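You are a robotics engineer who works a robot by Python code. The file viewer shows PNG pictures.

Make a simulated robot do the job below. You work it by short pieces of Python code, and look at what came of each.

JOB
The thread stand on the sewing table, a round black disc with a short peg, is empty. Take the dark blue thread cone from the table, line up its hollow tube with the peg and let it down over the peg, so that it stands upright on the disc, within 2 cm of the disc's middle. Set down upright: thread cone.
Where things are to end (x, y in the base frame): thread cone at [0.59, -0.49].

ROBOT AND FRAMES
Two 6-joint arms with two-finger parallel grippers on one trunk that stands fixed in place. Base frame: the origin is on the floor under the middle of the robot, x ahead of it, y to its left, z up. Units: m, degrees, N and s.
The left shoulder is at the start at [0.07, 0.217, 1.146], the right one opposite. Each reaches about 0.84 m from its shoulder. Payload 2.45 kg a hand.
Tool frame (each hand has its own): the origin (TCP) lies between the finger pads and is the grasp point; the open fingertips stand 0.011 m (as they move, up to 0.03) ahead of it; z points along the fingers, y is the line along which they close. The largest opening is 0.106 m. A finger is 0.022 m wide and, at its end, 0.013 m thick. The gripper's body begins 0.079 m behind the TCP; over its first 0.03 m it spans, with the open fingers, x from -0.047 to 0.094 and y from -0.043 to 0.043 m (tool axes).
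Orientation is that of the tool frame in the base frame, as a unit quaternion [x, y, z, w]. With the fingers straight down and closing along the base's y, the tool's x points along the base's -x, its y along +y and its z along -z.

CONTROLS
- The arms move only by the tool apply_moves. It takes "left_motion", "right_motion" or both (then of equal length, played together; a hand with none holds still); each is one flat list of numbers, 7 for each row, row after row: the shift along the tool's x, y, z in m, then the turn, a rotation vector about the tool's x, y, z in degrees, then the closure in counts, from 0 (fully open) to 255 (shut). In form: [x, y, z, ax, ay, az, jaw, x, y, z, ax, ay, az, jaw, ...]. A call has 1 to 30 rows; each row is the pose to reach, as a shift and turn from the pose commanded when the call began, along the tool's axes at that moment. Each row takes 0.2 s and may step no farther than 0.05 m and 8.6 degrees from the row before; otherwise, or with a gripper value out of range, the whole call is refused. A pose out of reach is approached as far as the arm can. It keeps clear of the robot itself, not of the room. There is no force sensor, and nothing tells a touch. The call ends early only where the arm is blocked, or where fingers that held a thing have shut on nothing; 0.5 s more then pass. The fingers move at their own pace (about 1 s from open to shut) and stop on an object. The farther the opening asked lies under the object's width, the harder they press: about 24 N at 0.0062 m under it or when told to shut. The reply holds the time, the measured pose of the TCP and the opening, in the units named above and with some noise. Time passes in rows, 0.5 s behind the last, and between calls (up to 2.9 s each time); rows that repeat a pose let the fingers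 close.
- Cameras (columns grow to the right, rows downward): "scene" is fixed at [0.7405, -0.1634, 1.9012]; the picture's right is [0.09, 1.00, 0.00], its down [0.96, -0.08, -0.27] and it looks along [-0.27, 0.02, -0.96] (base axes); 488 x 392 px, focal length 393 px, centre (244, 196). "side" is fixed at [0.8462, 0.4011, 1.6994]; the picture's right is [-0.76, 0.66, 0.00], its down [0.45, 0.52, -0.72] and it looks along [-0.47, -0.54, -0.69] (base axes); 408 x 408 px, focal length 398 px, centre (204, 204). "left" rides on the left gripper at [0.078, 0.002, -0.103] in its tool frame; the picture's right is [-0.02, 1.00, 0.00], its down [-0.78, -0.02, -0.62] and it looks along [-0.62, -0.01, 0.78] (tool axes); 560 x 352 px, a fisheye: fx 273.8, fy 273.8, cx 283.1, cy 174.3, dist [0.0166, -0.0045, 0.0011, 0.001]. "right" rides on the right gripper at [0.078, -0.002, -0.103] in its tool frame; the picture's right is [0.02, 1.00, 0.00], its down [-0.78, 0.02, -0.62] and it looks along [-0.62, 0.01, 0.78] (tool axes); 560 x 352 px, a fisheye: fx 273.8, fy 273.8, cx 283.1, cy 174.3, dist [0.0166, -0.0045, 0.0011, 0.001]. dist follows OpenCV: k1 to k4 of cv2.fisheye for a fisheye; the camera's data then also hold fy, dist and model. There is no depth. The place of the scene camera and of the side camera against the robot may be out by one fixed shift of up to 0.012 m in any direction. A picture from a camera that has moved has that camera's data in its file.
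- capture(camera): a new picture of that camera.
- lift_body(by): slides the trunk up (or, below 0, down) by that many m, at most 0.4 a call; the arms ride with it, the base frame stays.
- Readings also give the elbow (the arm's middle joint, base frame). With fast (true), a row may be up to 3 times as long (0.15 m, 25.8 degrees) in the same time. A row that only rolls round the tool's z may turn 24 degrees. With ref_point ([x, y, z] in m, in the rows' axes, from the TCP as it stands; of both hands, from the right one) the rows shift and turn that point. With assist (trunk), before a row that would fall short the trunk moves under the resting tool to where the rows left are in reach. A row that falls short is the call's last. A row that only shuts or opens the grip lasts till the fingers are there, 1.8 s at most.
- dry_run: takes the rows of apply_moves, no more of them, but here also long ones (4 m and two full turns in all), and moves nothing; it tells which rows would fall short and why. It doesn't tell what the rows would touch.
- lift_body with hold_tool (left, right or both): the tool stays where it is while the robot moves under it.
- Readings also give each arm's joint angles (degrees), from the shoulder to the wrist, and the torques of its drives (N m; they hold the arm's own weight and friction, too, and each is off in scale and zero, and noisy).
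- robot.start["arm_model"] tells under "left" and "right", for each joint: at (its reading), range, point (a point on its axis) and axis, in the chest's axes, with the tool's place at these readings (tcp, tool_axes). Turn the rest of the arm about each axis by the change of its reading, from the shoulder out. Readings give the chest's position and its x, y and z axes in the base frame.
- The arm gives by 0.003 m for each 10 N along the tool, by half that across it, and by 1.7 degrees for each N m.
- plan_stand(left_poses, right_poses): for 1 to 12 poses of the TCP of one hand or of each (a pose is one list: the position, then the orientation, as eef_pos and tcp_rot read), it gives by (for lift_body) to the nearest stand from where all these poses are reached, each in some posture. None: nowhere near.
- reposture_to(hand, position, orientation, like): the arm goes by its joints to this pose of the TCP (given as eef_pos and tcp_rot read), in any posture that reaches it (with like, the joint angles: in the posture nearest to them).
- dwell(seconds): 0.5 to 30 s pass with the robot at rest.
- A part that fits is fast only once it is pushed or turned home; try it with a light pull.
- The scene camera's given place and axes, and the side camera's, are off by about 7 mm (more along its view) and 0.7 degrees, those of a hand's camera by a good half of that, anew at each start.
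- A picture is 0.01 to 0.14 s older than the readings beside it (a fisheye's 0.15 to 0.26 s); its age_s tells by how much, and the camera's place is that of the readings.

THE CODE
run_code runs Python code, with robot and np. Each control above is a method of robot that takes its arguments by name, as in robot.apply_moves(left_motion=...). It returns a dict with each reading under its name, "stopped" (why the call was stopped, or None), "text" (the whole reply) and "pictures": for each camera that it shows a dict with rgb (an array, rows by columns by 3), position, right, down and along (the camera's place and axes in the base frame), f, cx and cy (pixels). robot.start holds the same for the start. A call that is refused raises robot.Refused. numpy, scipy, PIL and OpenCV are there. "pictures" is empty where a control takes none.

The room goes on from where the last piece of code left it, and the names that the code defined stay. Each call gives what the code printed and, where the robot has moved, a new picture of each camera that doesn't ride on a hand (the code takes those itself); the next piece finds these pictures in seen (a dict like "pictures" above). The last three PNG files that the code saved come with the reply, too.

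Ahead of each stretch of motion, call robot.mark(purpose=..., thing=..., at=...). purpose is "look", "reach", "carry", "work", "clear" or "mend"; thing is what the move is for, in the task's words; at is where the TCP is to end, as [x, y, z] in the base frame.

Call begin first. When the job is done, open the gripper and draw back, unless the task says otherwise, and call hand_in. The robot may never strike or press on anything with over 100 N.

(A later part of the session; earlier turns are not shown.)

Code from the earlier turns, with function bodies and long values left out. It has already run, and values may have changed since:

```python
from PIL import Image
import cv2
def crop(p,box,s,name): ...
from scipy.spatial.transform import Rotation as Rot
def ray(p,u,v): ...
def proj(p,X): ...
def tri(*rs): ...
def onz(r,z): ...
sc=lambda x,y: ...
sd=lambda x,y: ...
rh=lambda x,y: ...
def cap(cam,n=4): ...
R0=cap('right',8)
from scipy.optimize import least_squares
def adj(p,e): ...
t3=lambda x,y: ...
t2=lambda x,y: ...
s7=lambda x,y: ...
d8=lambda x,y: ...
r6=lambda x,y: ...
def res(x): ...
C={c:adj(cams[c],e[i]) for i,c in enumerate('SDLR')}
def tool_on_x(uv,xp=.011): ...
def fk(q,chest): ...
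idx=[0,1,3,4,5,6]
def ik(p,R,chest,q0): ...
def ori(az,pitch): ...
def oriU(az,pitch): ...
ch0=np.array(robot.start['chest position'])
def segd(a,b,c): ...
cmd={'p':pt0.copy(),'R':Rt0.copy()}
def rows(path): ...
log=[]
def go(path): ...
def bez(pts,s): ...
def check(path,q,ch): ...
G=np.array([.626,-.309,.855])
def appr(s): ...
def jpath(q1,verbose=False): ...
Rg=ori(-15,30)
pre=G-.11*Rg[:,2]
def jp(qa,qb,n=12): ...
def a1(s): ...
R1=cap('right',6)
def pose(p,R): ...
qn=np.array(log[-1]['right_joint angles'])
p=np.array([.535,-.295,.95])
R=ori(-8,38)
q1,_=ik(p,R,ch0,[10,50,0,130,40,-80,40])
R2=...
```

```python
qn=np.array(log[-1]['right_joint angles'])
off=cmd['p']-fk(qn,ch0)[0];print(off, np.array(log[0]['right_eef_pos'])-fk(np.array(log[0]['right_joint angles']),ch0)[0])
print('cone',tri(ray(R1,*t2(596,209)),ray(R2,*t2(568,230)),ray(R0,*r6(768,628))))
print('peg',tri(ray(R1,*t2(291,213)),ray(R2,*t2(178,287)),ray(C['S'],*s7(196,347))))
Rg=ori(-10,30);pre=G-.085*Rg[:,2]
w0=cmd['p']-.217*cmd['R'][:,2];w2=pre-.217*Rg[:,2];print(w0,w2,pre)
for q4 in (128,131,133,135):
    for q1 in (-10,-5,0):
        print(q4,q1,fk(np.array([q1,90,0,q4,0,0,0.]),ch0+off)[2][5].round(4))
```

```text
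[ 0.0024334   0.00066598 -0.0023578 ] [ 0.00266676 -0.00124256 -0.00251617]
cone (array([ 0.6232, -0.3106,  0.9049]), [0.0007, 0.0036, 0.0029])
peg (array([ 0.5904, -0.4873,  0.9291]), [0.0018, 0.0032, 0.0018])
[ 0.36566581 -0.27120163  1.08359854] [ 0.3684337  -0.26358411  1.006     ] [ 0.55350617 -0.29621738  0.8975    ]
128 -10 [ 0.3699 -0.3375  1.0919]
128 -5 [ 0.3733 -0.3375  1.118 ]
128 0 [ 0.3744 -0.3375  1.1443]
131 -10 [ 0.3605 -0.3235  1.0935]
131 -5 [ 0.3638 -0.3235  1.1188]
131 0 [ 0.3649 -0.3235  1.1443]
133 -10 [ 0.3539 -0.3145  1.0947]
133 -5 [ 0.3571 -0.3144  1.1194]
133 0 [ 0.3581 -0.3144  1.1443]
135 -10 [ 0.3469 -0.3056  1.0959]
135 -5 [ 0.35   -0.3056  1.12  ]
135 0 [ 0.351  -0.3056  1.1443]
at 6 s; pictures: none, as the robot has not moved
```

```python
G=np.array([.6235,-.3105,.855]);pre=G-.085*Rg[:,2];w2=pre-.217*Rg[:,2]
def swing(dx,roll,q4=131,q1=-14):
    wb=fk(np.array([q1,90,0,q4,0,0,0.]),ch0+off)[2][5]+[dx,0,0]
    path=[]
    q2s=[140,131,121,111,101,90]
    for k,q2 in enumerate(q2s):
        u=(np.sin(np.radians(q2))-np.sin(np.radians(146)))/(1-np.sin(np.radians(146)));s=(146-q2)/56
        w=w0+(wb-w0)*np.array([u**1.3,u,s])
        R=Rot.from_euler('x',-roll*s,degrees=True).as_matrix()@ori(-8+14*u,38-4*s)
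        path.append((w+.217*R[:,2],R,20))
    for k,q2 in enumerate([78,66,54,42,31,22,15]):
        u=(1-np.sin(np.radians(q2)))/(1-np.sin(np.radians(15)));s=(90-q2)/75
        sh=np.array([.072,1.144]);a=wb[[0,2]]-sh;b=w2[[0,2]]-sh
        rr=np.linalg.norm(a)+(np.linalg.norm(b)-np.linalg.norm(a))*u**.8;th=np.arctan2(a[1],a[0])*(1-s)+s*np.arctan2(b[1],b[0])
        w=np.array([sh[0]+rr*np.cos(th),wb[1]+(w2[1]-wb[1])*u,sh[1]+rr*np.sin(th)])
        R=Rot.from_euler('x',-roll*(1-s)**3,degrees=True).as_matrix()@ori(6-16*u,34-4*s)
        path.append((w+.217*R[:,2],R,20))
    return path
for roll in (0,8):
    for dx in (.003,.001,0,-.001,-.002,-.004,-.006):
        print(roll,dx,robot.dry_run(right_motion=rows(swing(dx,roll)+[(G,Rg,20)]))['text'][:170])
for p,R,j in swing(0,0):print(p.round(3))
```

```text
0 0.003 right hand would fall short: row 12, 13, 14 (row 12: joint 2 at its end (1 is at the shoulder); short by 0.005 m and 2.0 degrees; another posture of the arm reaches the l
0 0.001 right hand would fall short: row 12, 13, 14 (row 12: joint 2 at its end (1 is at the shoulder); short by 0.005 m and 2.0 degrees; another posture of the arm reaches the l
0 0 right hand would fall short: row 12, 13, 14 (row 12: joint 2 at its end (1 is at the shoulder); short by 0.005 m and 2.0 degrees; another posture of the arm reaches the l
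0 -0.001 right hand would fall short: row 12, 13, 14 (row 12: joint 2 at its end (1 is at the shoulder); short by 0.005 m and 2.0 degrees; another posture of the arm reaches the l
0 -0.002 every row is in reach
0 -0.004 every row is in reach
0 -0.006 every row is in reach
8 0.003 right hand would fall short: row 12, 13, 14 (row 12: joint 2 at its end (1 is at the shoulder); short by 0.005 m and 2.0 degrees; another posture of the arm reaches the l
8 0.001 right hand would fall short: row 12, 13, 14 (row 12: joint 2 at its end (1 is at the shoulder); short by 0.005 m and 2.0 degrees; another posture of the arm reaches the l
8 0 right hand would fall short: row 12, 13, 14 (row 12: joint 2 at its end (1 is at the shoulder); short by 0.005 m and 2.0 degrees; another posture of the arm reaches the l
8 -0.001 right hand would fall short: row 12, 13, 14 (row 12: joint 2 at its end (1 is at the shoulder); short by 0.005 m and 2.0 degrees; another posture of the arm reaches the l
8 -0.002 every row is in reach
8 -0.004 every row is in reach
8 -0.006 right hand would fall short: row 6 (row 6: the arm can't take that pose from this posture; short by 0.004 m and 2.0 degrees; another posture of the arm reaches the last p
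[ 0.536 -0.297  0.95 ]
[ 0.536 -0.3    0.951]
[ 0.535 -0.302  0.951]
[ 0.534 -0.304  0.951]
[ 0.534 -0.305  0.952]
[ 0.535 -0.305  0.952]
[ 0.536 -0.304  0.945]
[ 0.539 -0.304  0.937]
[ 0.542 -0.302  0.928]
[ 0.546 -0.301  0.919]
[ 0.549 -0.3    0.911]
[ 0.55  -0.299  0.903]
[ 0.551 -0.298  0.898]
at 6 s; pictures: scene, side
```

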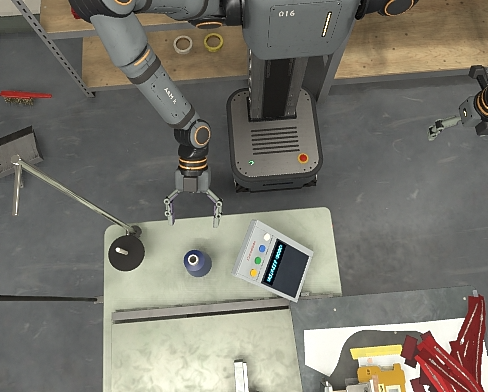

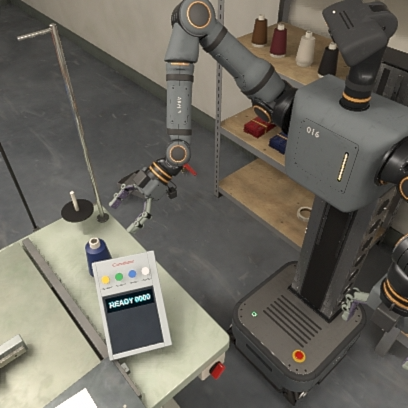

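```python
p2=swing(-.004,3)
rest=[(G,Rg,20),([.62,-.32,.97],ori(-25,30),20),([.605,-.39,1.03],ori(-65,30),20),([.589,-.49,1.03],ori(-85,30),20),([.589,-.49,.935],ori(-85,30),20),([.582,-.41,.99],ori(-85,30),20)]
t=robot.dry_run(right_motion=rows(p2+rest))['text'];print(t)
if t.startswith('every'):
    robot.mark(purpose='reach',thing='dark blue thread cone',at=[float(v) for v in G])
    r=go(p2)
    R3=cap('right',6);print({k:v for k,v in R3.items() if k!='rgb'})
    S3=cap('scene',4);D3=cap('side',4)
    crop(R3,(0,0,560,352),2,'c.png')
```

```text
every row is in reach
stopped None t 8.9 pos [0.5494, -0.2974, 0.8975] err [-0.0016  0.0003  0.    ] rot err [ 0.02 -0.13  0.08] gap 0.0979
[-4.9, 23.6, 0.0, 127.6, 2.1, -64.2, 25.4] [7.75, 4.28, -0.42, 7.28, -0.51, 1.31, -0.08] [0.0776, -0.3359, 0.869] [0.0018, 0.0, 1.1452] []
{'position': array([ 0.4223, -0.2777,  0.8827]), 'right': array([ 0.1619,  0.9867, -0.0181]), 'down': array([-0.1429,  0.0416,  0.9889]), 'along': array([ 0.9764, -0.1575,  0.1476]), 'f': 273.8, 'cx': 283.1, 'cy': 174.3, 'fy': 273.8, 'dist': array([ 0.0166, -0.0045,  0.0011,  0.001 ]), 'model': 'fisheye', 'age_s': 0.196, 'sd': array([0., 0., 0.])}
at 9 s; pictures: scene, side, c.png
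```

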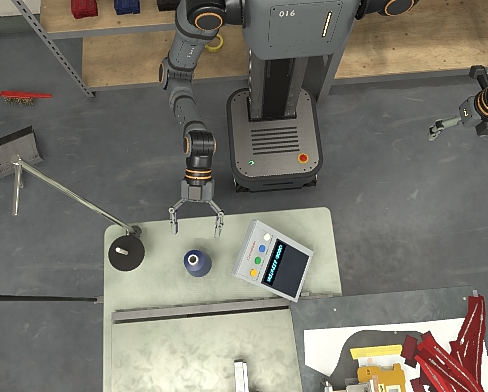

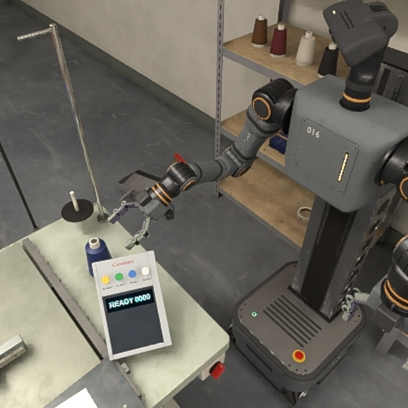

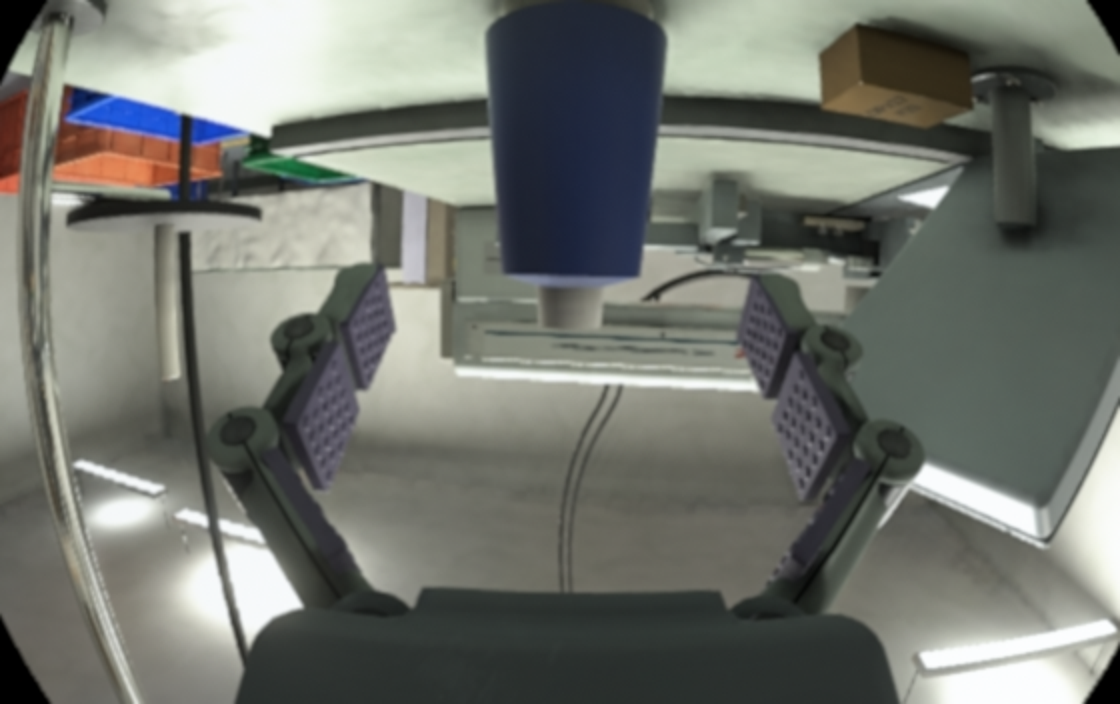

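```python
from scipy.ndimage import map_coordinates,gaussian_filter1d
def sil(p,c,r,z,side):
    d=np.array(c[:2])-p['position'][:2];L=np.linalg.norm(d);u=d/L;n=np.array([-u[1],u[0]])
    s=r/L
    return np.r_[np.array(c[:2])-u*r*s+side*n*r*np.sqrt(1-s*s),z]
def circ(c,r,z,a):return np.array([c[0]+r*np.cos(a),c[1]+r*np.sin(a),z])
M=dict(cx=.6235,cy=-.3105,r80=.0355,r88=.026,rt=.0122,zt=.902,zs=.883,px=.590,py=-.488,pr=.005,pz=.927,dr=.047,dz=.855,rx=.518,ry=-.4885,rr=.0065)
def mp(m,p,f):
    k,a,b=f
    if k=='cone':return sil(p,(m['cx'],m['cy']),m['r80']+(m['r88']-m['r80'])*(a-.8)/.08,a,b)
    if k=='tube':return sil(p,(m['cx'],m['cy']),m['rt'],a,b)
    if k=='peg':return sil(p,(m['px'],m['py']),m['pr'],a,b)
    if k=='rod':return sil(p,(m['rx'],m['ry']),m['rr'],a,b)
    if k=='disc':return circ((m['px'],m['py']),m['dr'],m['dz'],a)
    if k=='top':return circ((m['cx'],m['cy']),m['rt'],m['zt'],a)
    if k=='sh':return circ((m['cx'],m['cy']),m['r80']+(m['r88']-m['r80'])*(m['zs']-.8)/.08,m['zs'],a)
    if k=='ptop':return circ((m['px'],m['py']),m['pr'],m['pz'],a)
allf=[('cone',z,s) for z in np.linspace(.795,.875,9) for s in(-1,1)]+[('peg',z,s) for z in np.linspace(.862,.92,8) for s in(-1,1)]+[('rod',z,s) for z in np.linspace(.8,1.05,11) for s in(-1,1)]+[(k,a,0) for k,n in(('disc',24),('top',10),('sh',16),('ptop',4)) for a in np.linspace(0,2*np.pi,n,endpoint=False)]
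def over(p,pts,box,s,pts2=None):
    im=np.array(Image.fromarray(np.array(p['rgb'],dtype=np.uint8)).crop(box).resize(((box[2]-box[0])*s,(box[3]-box[1])*s),Image.BICUBIC))
    for P_,col in((pts,(255,0,0)),(pts2,(0,255,0))):
        if P_ is None:continue
        for u,v in P_:cv2.circle(im,(int(round((u-box[0]+.5)*s-.5)),int(round((v-box[1]+.5)*s-.5))),2,col,-1)
    return Image.fromarray(im)
for p,n in((R1,'a'),(R2,'b'),(R3,'c')):
    over(p,proj(p,[mp(M,p,f) for f in allf]),(0,0,350,210),4).save(n+'.png')
```

```text
at 9 s; pictures: a.png, b.png, c.png
```

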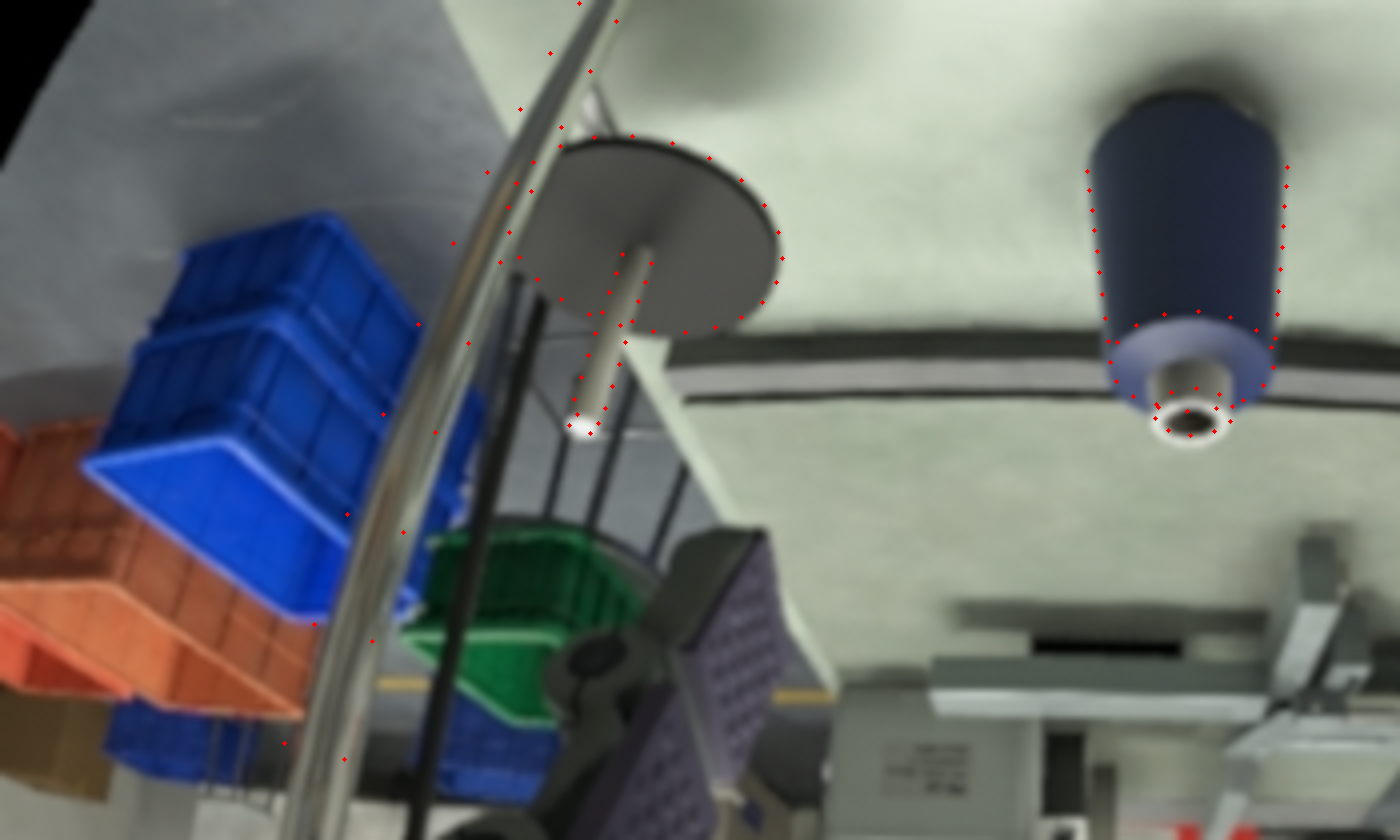

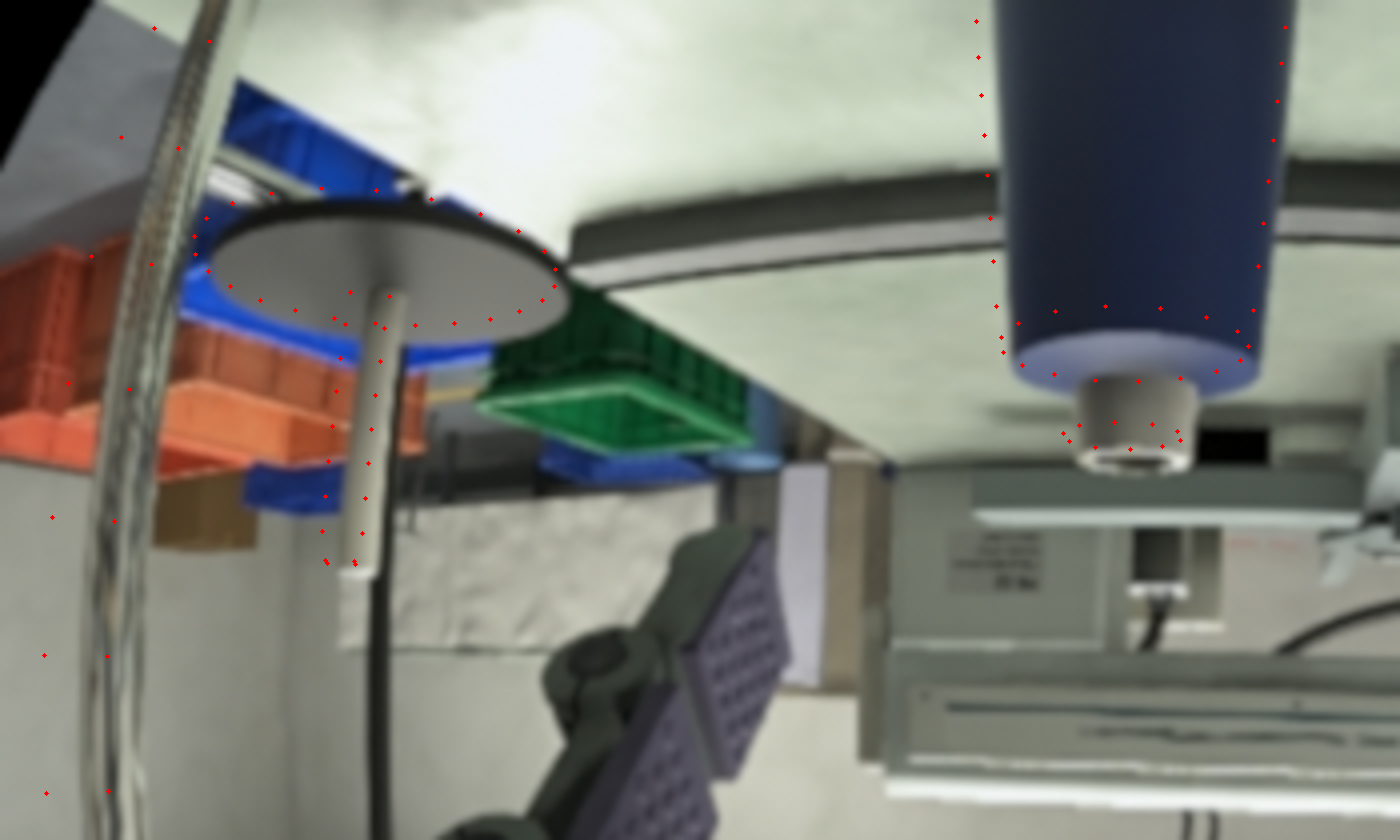

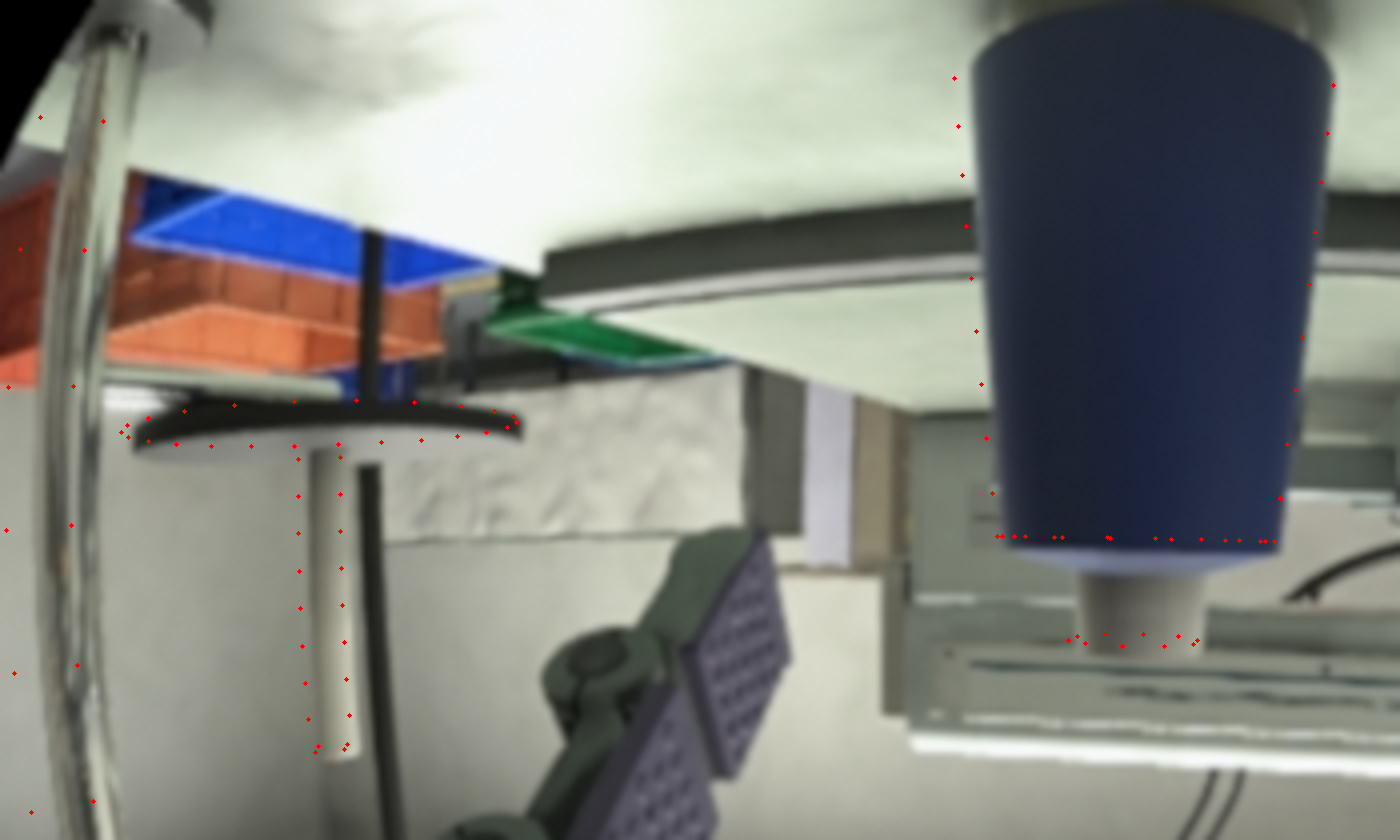

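```python
t4=lambda x,y:np.array([x/4-.5,y/4-.5])
def edge(p,uv,n,w=2.5,g=1.0):
    n=np.array(n,float);n/=np.linalg.norm(n);t=np.array([-n[1],n[0]])
    s=np.arange(-w-2,w+2.01,.1);im=(np.array(p['rgb'],float)/255)**g
    pr=np.mean([[map_coordinates(im[...,c],[uv[1]+s*n[1]+k*t[1],uv[0]+s*n[0]+k*t[0]],order=3,mode='nearest') for c in range(3)] for k in(-1,0,1)],0)
    gr=np.linalg.norm(gaussian_filter1d(pr,4,axis=1,order=1),axis=0);gr[np.abs(s)>w]=0
    i=gr.argmax();return (np.array(uv)+s[i]*n) if abs(s[i])<w-.15 else None
E=[]
views={'0':R0,'1':R1,'2':R2,'3':R3}
def add(v,k,pts,n=(1,0),cv=t4,w=2.):
    for q in pts:
        nn=q[2:] if len(q)>2 else n
        e_=edge(views[v],cv(*q[:2]),nn,w)
        if e_ is not None:E.append((v,k,e_))
        else:print('miss',v,k,q)
add('1','cone',[(1093,190),(1098,260),(1103,320),(1284,190),(1281,260),(1279,310)])
add('2','cone',[(993,30),(997,90),(1000,140),(1008,280),(1010,330),(1296,30),(1290,90),(1284,140),(1270,280),(1265,330)])
add('3','cone',[(974,110),(978,170),(987,310),(993,380),(1004,520),(1331,110),(1323,170),(1309,310),(1302,370),(1285,520)])
add('0','cone',[(640,500,1,-.45),(665,555,1,-.45),(795,450,1,-.2),(808,515,1,-.2)],cv=r6)
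add('3','tube',[(1078,610),(1206,590)]);add('2','tube',[(1076,440),(1198,395)])
add('1','top',[(1190,448,0,1),(1150,425,1,0),(1230,425,1,0),(1190,398,0,1)]);add('2','top',[(1136,475,0,1),(1136,447,0,1)]);
add('1','sh',[(1190,318,0,1),(1150,326,.4,1),(1230,327,-.4,1)]);add('2','sh',[(1135,331,0,1),(1080,335,0,1),(1190,337,0,1),(1050,389,-.3,1),(1220,393,.3,1)]);add('3','sh',[(1140,551,0,1)])
add('1','peg',[(616,285,1,.3),(641,292,1,.3),(586,372,1,.3),(613,382,1,.3)])
add('2','peg',[(361,380),(355,430),(350,490),(401,350),(394,420),(387,490),(381,550)])
add('3','peg',[(309,490),(310,560),(312,630),(316,700),(355,500),(356,570),(357,640)],w=1.3)
add('1','disc',[(715,330,.4,1),(680,335,0,1),(760,305,1,1),(780,265,1,0),(560,300,-.7,1)])
add('2','disc',[(450,344,0,1),(500,337,.2,1),(550,320,.6,1),(320,329,-.3,1),(260,306,-.5,1),(225,282,-1,1),(350,217,0,1),(450,228,-.3,1),(280,224,.2,1),(520,254,-.5,1),(569,298,1,0),(211,255,1,0)])
add('3','disc',[(133,440,1,0),(523,432,1,0),(330,426,0,1),(240,432,0,1),(440,426,0,1)])
add('0','disc',[(130,452,1,0),(400,452,1,0),(165,522,-1,1),(365,522,1,1),(220,551,-.3,1),(320,549,.3,1)],cv=r6)
add('0','rod',[(246,450),(298,450),(243,730),(303,760)],cv=r6)
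add('1','rod',[(470,230,1,.45),(420,340,1,.45),(355,510,1,.35),(483,335,1,.45),(420,510,1,.35),(292,760,1,.2)])
add('2','rod',[(180,60,1,.3),(155,150,1,.3),(108,380,1,.15),(87,540,1,.1),(228,100,1,.3),(185,280,1,.2),(165,390,1,.15),(148,600),(80,700)])
add('3','rod',[(52,210,1,.15),(41,330,1,.1),(120,210,1,.15),(108,320,1,.1),(33,500),(101,520),(38,680),(110,680)])
Pts={'pegtop':{'1':t4(583,427),'2':t4(357,574),'3':t4(340,755)},'cone':{'0':r6(768,628),'1':t4(1190,422)}}
crop(R3,(90,120,220,260),7,'a.png');crop(R3,(350,120,480,260),7,'b.png');crop(R3,(100,280,460,352),4,'c.png')
```

```text
miss 1 top (1190, 448, 0, 1)
miss 2 top (1136, 447, 0, 1)
miss 1 peg (616, 285, 1, 0.3)
miss 3 peg (356, 570)
miss 2 disc (260, 306, -0.5, 1)
miss 2 disc (225, 282, -1, 1)
miss 0 rod (246, 450)
miss 0 rod (298, 450)
miss 1 rod (355, 510, 1, 0.35)
miss 2 rod (87, 540, 1, 0.1)
at 9 s; pictures: a.png, b.png, c.png
```

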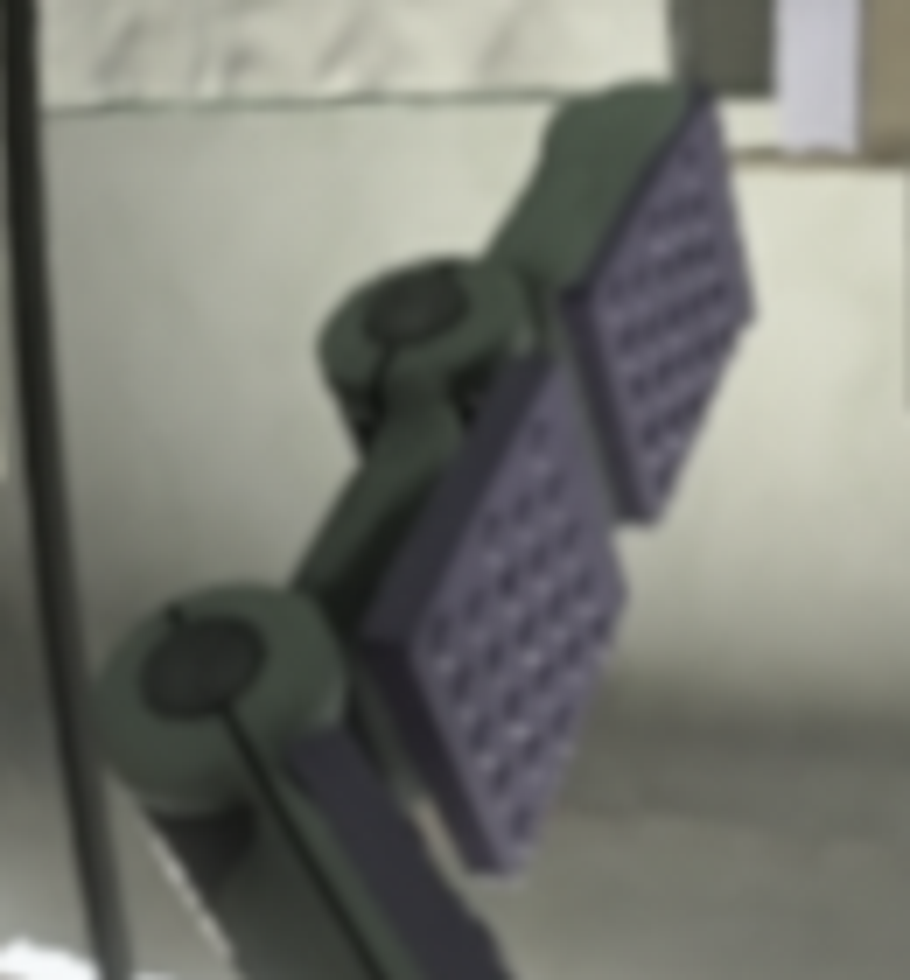

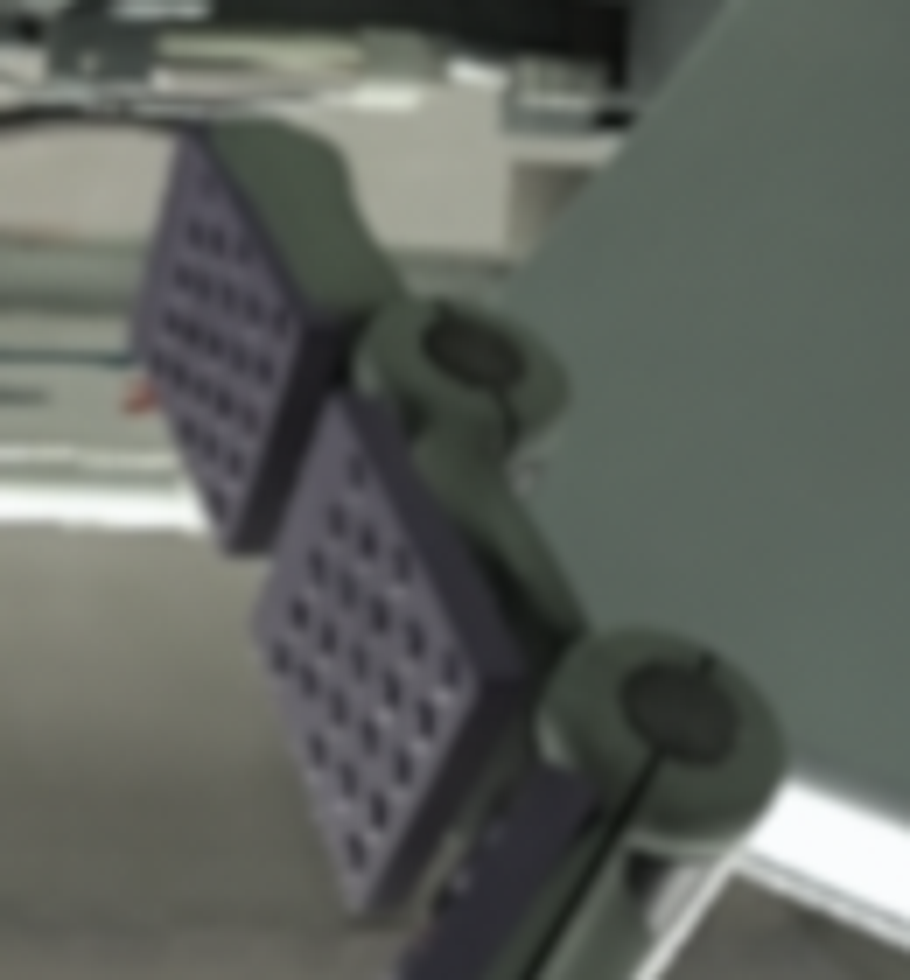

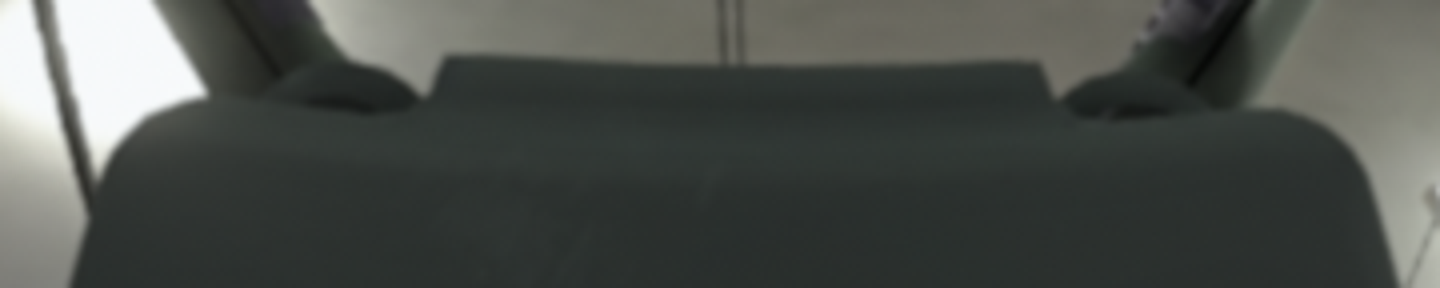

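```python
la=lambda x,y:np.array([90+x/7-.5,120+y/7-.5]);lb=lambda x,y:np.array([350+x/7-.5,120+y/7-.5])
# nominal camera in the tool frame, averaged from the readings
acc=[]
for rd,p in ((robot.start,R0),(log[0],R1),(log[1],R2),(log[2],R3)):
    Rm=Rot.from_quat(rd['right_tcp_rot']).as_matrix()
    acc.append(np.r_[Rm.T@(p['position']-rd['right_eef_pos']),Rm.T@p['right'],Rm.T@p['down'],Rm.T@p['along']])
print(np.round(acc,4));a=np.mean(acc,0)
CT=dict(R0);CT.update(position=a[:3],right=a[3:6],down=a[6:9],along=a[9:])
h=.0979/2
FP=[(lambda m:(m['xw'],h,m['z1']),la(712,88),lb(186,126)),(lambda m:(-m['xw'],h,m['z1']),la(757,315),lb(130,347)),(lambda m:(m['xw'],h,m['z2']),la(583,297),lb(308,327)),(lambda m:(-m['xw'],h,m['z2']),la(655,526),lb(226,555)),
(lambda m:(m['xw'],m['h2'],m['z3']),la(550,355),lb(336,392)),(lambda m:(-m['xw'],m['h2'],m['z3']),la(627,595),lb(252,625)),(lambda m:(m['xw'],m['h3'],m['z4']),la(405,643),lb(482,680)),(lambda m:(-m['xw'],m['h3'],m['z4']),la(518,877),lb(350,915)),
(lambda m:(.012,m['k1y'],m['k1z']),la(414,310),lb(473,352)),(lambda m:(.012,m['k2y'],m['k2z']),la(203,667),lb(680,710)),
(lambda m:(m['bx'],m['by'],-.075),t4(444,55)+[100,280],t4(1040,61)+[100,280])]
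M.update(xw=.011,z1=.013,z2=-.013,z3=-.018,z4=-.045,h2=h,h3=h,k1y=.06,k1z=-.015,k2y=.06,k2z=-.047,bx=.02,by=.016)
AN=np.linspace(0,2*np.pi,241)
def dcirc(p,c,r,z,uv):
    q=proj(p,np.stack([c[0]+r*np.cos(AN),c[1]+r*np.sin(AN),z+0*AN],1))
    mid=(q[1:]+q[:-1])/2;i=np.linalg.norm(mid-uv,axis=1).argmin();t=q[i+1]-q[i];t/=np.linalg.norm(t)
    return (uv-q[i])@[-t[1],t[0]]
def dsil(p,c,rf,uv,ax=np.array([0,0,1.])):
    o,d=ray(p,*uv);n=np.cross(d,ax);n/=np.linalg.norm(n)
    t,z=np.linalg.lstsq(np.stack([d,-ax],1),c-o,rcond=None)[0]
    return (abs((c-o)@n)-rf(z))/t*273.8
def eres(m,p,k,uv):
    rc=lambda z:m['r80']+(m['r88']-m['r80'])*(z-.8)/.08
    c=np.array([m['cx'],m['cy'],0]);pg=np.array([m['px'],m['py'],0])
    if k=='cone':return dsil(p,c,rc,uv)
    if k=='tube':return dsil(p,c,lambda z:m['rt'],uv)
    if k=='peg':return dsil(p,pg,lambda z:m['pr'],uv)
    if k=='rod':return dsil(p,np.array([m['rx'],m['ry'],0]),lambda z:m['rr'],uv)
    if k=='disc':return dcirc(p,pg,m['dr'],m['dz'],uv)
    if k=='top':return dcirc(p,c,m['rt'],m['zt'],uv)
    if k=='sh':return dcirc(p,c,rc(m['zs']),m['zs'],uv)
free={'box1':{'1':t2(723,120),'2':t2(783,55),'3':t2(823,110)},'box2':{'1':t2(789,151),'2':t2(876,80),'3':t2(925,127)},
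'rail':{'0':r6(123,634),'1':t4(662,366),'2':t4(567,265),'3':t4(541,298)},'crate':{'1':t4(397,636),'2':t4(477,405),'3':t4(486,331)},
'panel':{'2':t2(1046,378),'3':t2(1046,548)}}
def solve(M,extra=None):
    keys=list(M);vs=list(views);fn=list(free)
    F0=np.array([tri(*[ray(views[v],*uv) for v,uv in free[n].items()])[0] for n in fn])
    def un(x):
        m=dict(zip(keys,x));y=x[len(keys):];he=y[:6];ev=y[6:6+6*len(vs)].reshape(-1,6);F=dict(zip(fn,y[6+6*len(vs):].reshape(-1,3)))
        return m,he,ev,F,{v:adj(views[v],he+ev[i]) for i,v in enumerate(vs)}
    def f(x):
        m,he,ev,F,V=un(x)
        o=[[eres(m,V[v],k,uv)/.5 for v,k,uv in E],he/[.003,.003,.004,.005,.005,.005],(ev/[.0005,.0005,.0005,.002,.002,.002]).ravel()]
        for n,Xp in(('pegtop',[m['px'],m['py'],m['pz']]),('cone',[m['cx'],m['cy'],m['zt']])):
            for v,uv in Pts[n].items():o.append((proj(V[v],Xp)[0]-uv)/.5)
        for n in fn:
            for v,uv in free[n].items():o.append((proj(V[v],F[n])[0]-uv)/.7)
        ct=adj(CT,he)
        for g,l,r_ in FP:
            a=np.array(g(m));o.append((proj(ct,[a*[1,-1,1],a])-[l,r_]).ravel()/.6)
        if extra:o.append(extra(m,V,ct))
        return np.concatenate(o)
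    s=least_squares(f,np.r_[[M[k] for k in keys],np.zeros(6+6*len(vs)),F0.ravel()],x_scale=.001,loss='soft_l1',max_nfev=30)
    m,he,ev,F,V=un(s.x);sd_=np.sqrt(np.diag(np.linalg.pinv(s.jac.T@s.jac)))
    print('cost',s.cost,len(s.fun));print(', '.join(f"{k}={m[k]:.4f}({sd_[i]*1e3:.1f})" for i,k in enumerate(keys)))
    print('he',he.round(4),sd_[len(keys):len(keys)+6].round(4));print(ev.round(4));print({n:F[n].round(3) for n in F})
    print([(v,k,uv.round(0).tolist(),round(float(e),1)) for (v,k,uv),e in zip(E,s.fun) if abs(e)>2])
    return m,he,V,s
import time;t0=time.time()
M1,he,V,s=solve(M);print(time.time()-t0);print(s.fun[-44:].round(1))
```

```text
[[ 0.0782 -0.0007 -0.104   0.0232  0.9998  0.0008 -0.7826  0.0187 -0.6222 -0.6219  0.0137  0.783 ]
 [ 0.0785 -0.0023 -0.1046  0.0229  0.9998 -0.0008 -0.7838  0.0175 -0.6209 -0.6206  0.0149  0.7839]
 [ 0.0771 -0.0012 -0.1038  0.0211  0.9997  0.     -0.7822  0.0165 -0.6228 -0.6226  0.0131  0.7824]
 [ 0.0769 -0.0025 -0.1041  0.0216  0.9998  0.0002 -0.7838  0.0171 -0.6208 -0.6205  0.0132  0.784 ]]
cost 65.37953919498798 226
cx=0.6258(1.9), cy=-0.3094(0.7), r80=0.0351(0.3), r88=0.0266(0.3), rt=0.0118(0.3), zt=0.9054(1.4), zs=0.8860(1.3), px=0.5905(1.5), py=-0.4883(1.0), pr=0.0051(0.2), pz=0.9306(1.4), dr=0.0469(0.3), dz=0.8609(1.4), rx=0.5214(1.5), ry=-0.4886(0.7), rr=0.0067(0.1), xw=0.0103(0.1), z1=0.0118(2.1), z2=-0.0141(2.1), z3=-0.0205(2.1), z4=-0.0451(2.1), h2=0.0495(0.3), h3=0.0499(0.4), k1y=0.0598(0.5), k1z=-0.0183(2.1), k2y=0.0604(0.5), k2z=-0.0494(2.1), bx=0.0108(4.2), by=0.0205(1.3)
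he [-0.0009  0.0013 -0.0044 -0.0013  0.0054 -0.0045] [0.0004 0.0014 0.0016 0.0029 0.0026 0.0012]
[[ 0.      0.0002  0.     -0.0038 -0.0005  0.0001]
 [ 0.0002  0.0002 -0.     -0.003   0.0018  0.0011]
 [-0.     -0.0005 -0.0007  0.0028 -0.0059 -0.0001]
 [-0.0002  0.0001  0.0003  0.0016  0.0012  0.0004]]
{'box1': array([ 0.628, -0.212,  0.816]), 'box2': array([ 0.663, -0.147,  0.806]), 'rail': array([ 0.736, -0.546,  0.795]), 'crate': array([ 1.447, -1.232,  0.626]), 'panel': array([ 0.553, -0.142,  0.961])}
[('3', 'tube', [270.0, 152.0], -2.2), ('2', 'tube', [299.0, 98.0], 2.4), ('1', 'peg', [147.0, 93.0], -4.6), ('3', 'peg', [89.0, 124.0], 4.3), ('3', 'disc', [33.0, 110.0], 4.4), ('3', 'disc', [130.0, 108.0], 3.4), ('1', 'rod', [104.0, 84.0], 2.5), ('2', 'rod', [40.0, 37.0], -3.1)]
9.636271953582764
[-2.1  0.4  1.3 -1.  -3.  -0.5  1.4 -1.6  2.8 -0.8 -2.2  0.3  0.6  1.5 -1.3  1.3  1.2  0.1  0.5 -0.3 -0.4  0.3 -0.  -0.1  1.1  0.2 -0.5 -0.2 -0.6  1.6  1.8
 -1.   0.3 -0.   0.3  0.  -0.1  0.1 -0.1 -0.1 -0.5  0.  -0.5 -0.1]
at 9 s; pictures: none, as the robot has not moved
```

```python
G=np.array([M1['cx'],M1['cy'],.862])-.004*Rg[:,2]
p0=cmd['p'].copy()
p3=[(p0+(G-p0)*s,Rg,int(20+45*s)) for s in (.15,.42,.7,.9,1)]
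robot.mark(purpose='reach',thing='dark blue thread cone',at=[float(v) for v in G])
r=go(p3)
R4=cap('right',6);S4=cap('scene',6);D4=cap('side',6)
q=adj(R4,he)
over(R4,proj(q,[mp(M1,q,f) for f in allf]),(0,0,560,352),3).save('c.png')
crop(S4,(90,200,240,310),7,'a.png');crop(D4,(40,170,170,290),8,'b.png')
```

```text
stopped None t 10.3 pos [0.6216, -0.3083, 0.8641] err [-0.0008  0.0005  0.0001] rot err [0.01 0.44 0.18] gap 0.0786
[6.4, 16.0, 0.0, 109.4, 1.4, -57.1, 17.0] [11.82, 3.57, -0.52, 7.66, -0.37, 1.39, -0.06] [0.1329, -0.2989, 0.8615] [0.0022, 0.0, 1.1452] []
at 10 s; pictures: scene, side, c.png, a.png, b.png
```

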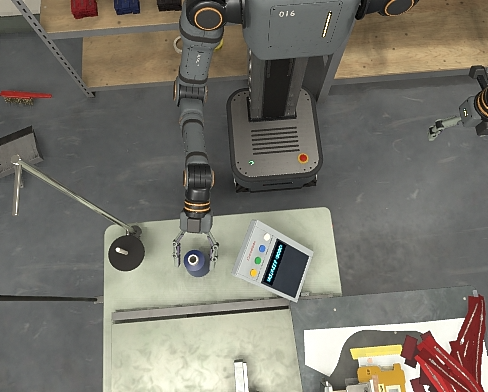

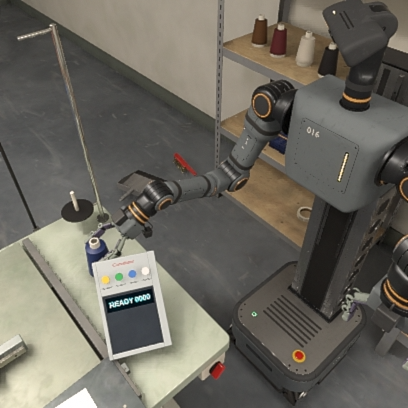

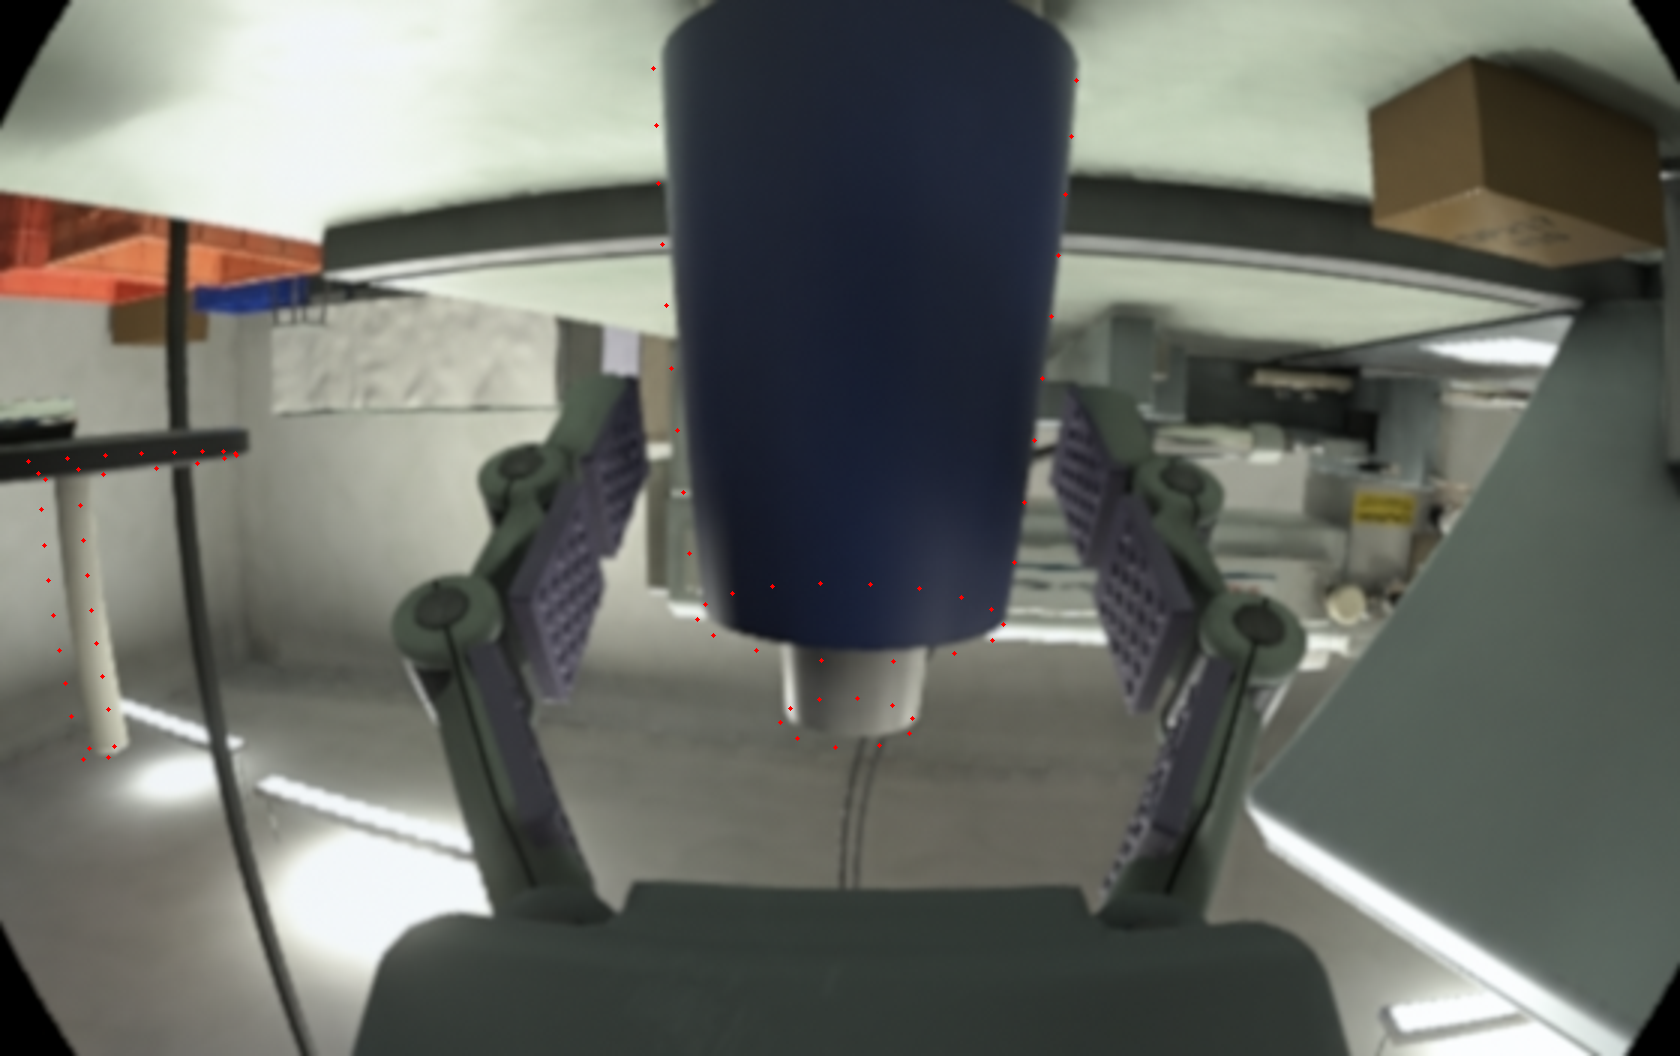

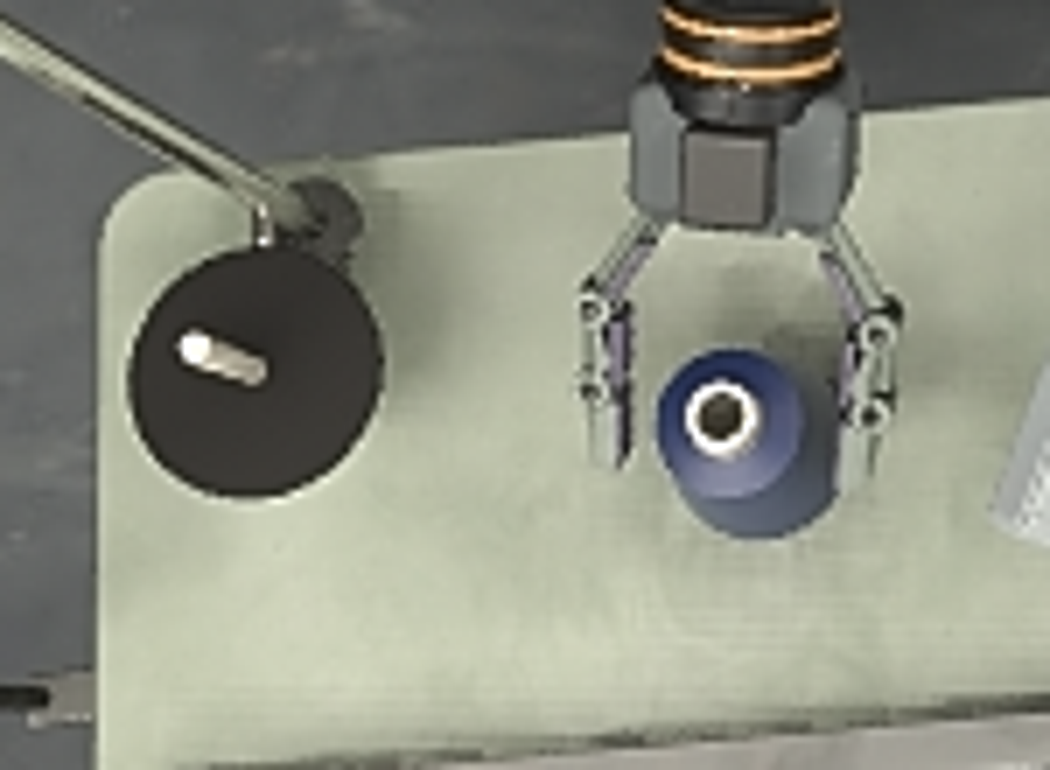

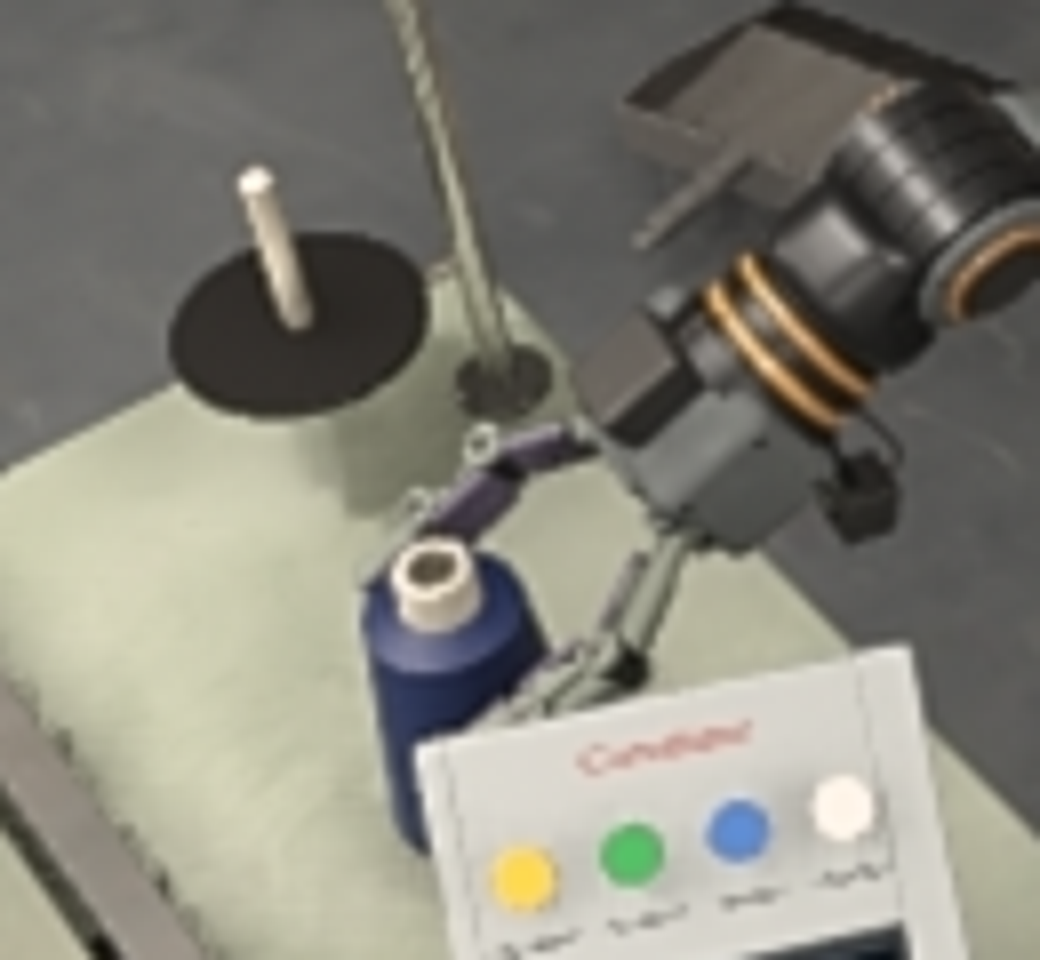

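```python
views['4']=R4
c3=lambda x,y:np.array(t3(x,y))
add('4','cone',[(663,90),(666,150),(675,300),(700,560),(1077,100),(1072,155),(1057,285),(1019,540)],cv=c3)
add('4','sh',[(850,651,0,1),(760,639,-.2,1),(970,637,.3,1)],cv=c3)
add('4','top',[(850,737,0,1)],cv=c3)
add('4','peg',[(57,510),(62,560),(69,620),(77,680),(92,510),(98,560),(106,620),(116,680)],n=(1,-.12),cv=c3,w=1.5)
add('4','disc',[(248,442,1,0),(130,469,0,1)],cv=c3)
Pts['pegtop']['4']=c3(108,749)
free['box1']['4']=c3(1376,227);free['box2']['4']=c3(1552,266);free['rail']['4']=c3(323,276);free['panel']['3']=t2(1046,548)
def gray(p):return cv2.cvtColor(np.array(p['rgb'],np.float32),cv2.COLOR_RGB2GRAY)
def patch(p,g,d,hw,st=1/273.8):
    d=d/np.linalg.norm(d);e1=np.cross([0,0,1.],d);e1/=np.linalg.norm(e1);e2=np.cross(d,e1)
    a=np.arange(-hw,hw+1)*st;A,B=np.meshgrid(a,a)
    uv=proj(p,p['position']+(d+A.reshape(-1,1)*e1+B.reshape(-1,1)*e2)).reshape(2*hw+1,2*hw+1,2).astype(np.float32)
    return cv2.remap(g,uv[...,0],uv[...,1],cv2.INTER_CUBIC),uv
def gmask(cone=False):
    m=np.full((352,560),255,np.uint8)
    for poly in([(95,215),(160,120),(235,115),(235,200),(215,240),(215,290),(360,290),(350,240),(335,200),(335,115),(410,125),(472,220),(435,305),(465,352),(105,352),(135,300)],):
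        cv2.fillPoly(m,[np.array(poly,np.int32)],0)
    if cone:m[:255,212:368]=0
    yy,xx=np.mgrid[:352,:560];m[np.hypot(xx-283,yy-174)>298]=0;m[:8]=0;m[-8:]=0;m[:,:8]=0;m[:,-8:]=0
    return m
def tracks(a,others,V,conev=('4',),thr=.93):
    ga=gray(views[a]);cs=cv2.goodFeaturesToTrack(ga,150,.01,8,mask=gmask(a in conev),blockSize=5)[:,0]
    out=[];gs={v:gray(views[v]) for v in others};ms={v:gmask(v in conev) for v in others}
    for c in cs:
        o,d=ray(V[a],*c);T,_=patch(V[a],ga,d,7);tr={a:np.array(c,float)}
        for v in others:
            W,uv=patch(V[v],gs[v],o+2*d-V[v]['position'],36)
            n=cv2.matchTemplate(W,T,cv2.TM_CCOEFF_NORMED);_,mx,_,(x,y)=cv2.minMaxLoc(n)
            if mx<thr or min(x,y)<1 or max(x,y)>n.shape[0]-2:continue
            try:
                cc,w=cv2.findTransformECC(T,W,np.array([[1,0,x],[0,1,y]],np.float32),cv2.MOTION_TRANSLATION,(3,30,1e-4),None,1)
            except cv2.error:continue
            q=np.array([map_coordinates(uv[...,k],[[w[1,2]+7],[w[0,2]+7]],order=1)[0] for k in(0,1)],float)
            if 0<=q[0]<559 and 0<=q[1]<351 and ms[v][int(q[1]),int(q[0])]:tr[v]=q
        if len(tr)>=3:
            Xp=tri(*[ray(V[v],*q) for v,q in tr.items()])[0]
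            er=max(np.linalg.norm(proj(V[v],Xp)[0]-q) for v,q in tr.items())
            if er<2.5 and .45<np.linalg.norm(Xp-o)<12:out.append(tr)
    return out
V['4']=adj(R4,he)
TR=tracks('3',['1','2','4'],V)+tracks('1',['0','2','3'],V);print(len(TR),[''.join(t) for t in TR])
over(R3,[t['3'] for t in TR if '3' in t],(0,0,560,352),2,[t['3'] for t in TR if '4' in t]).save('a.png')
```

```text
miss 4 peg (77, 680)
miss 4 peg (92, 510)
7 ['324', '324', '324', '324', '102', '102', '1023']
at 10 s; pictures: a.png
```

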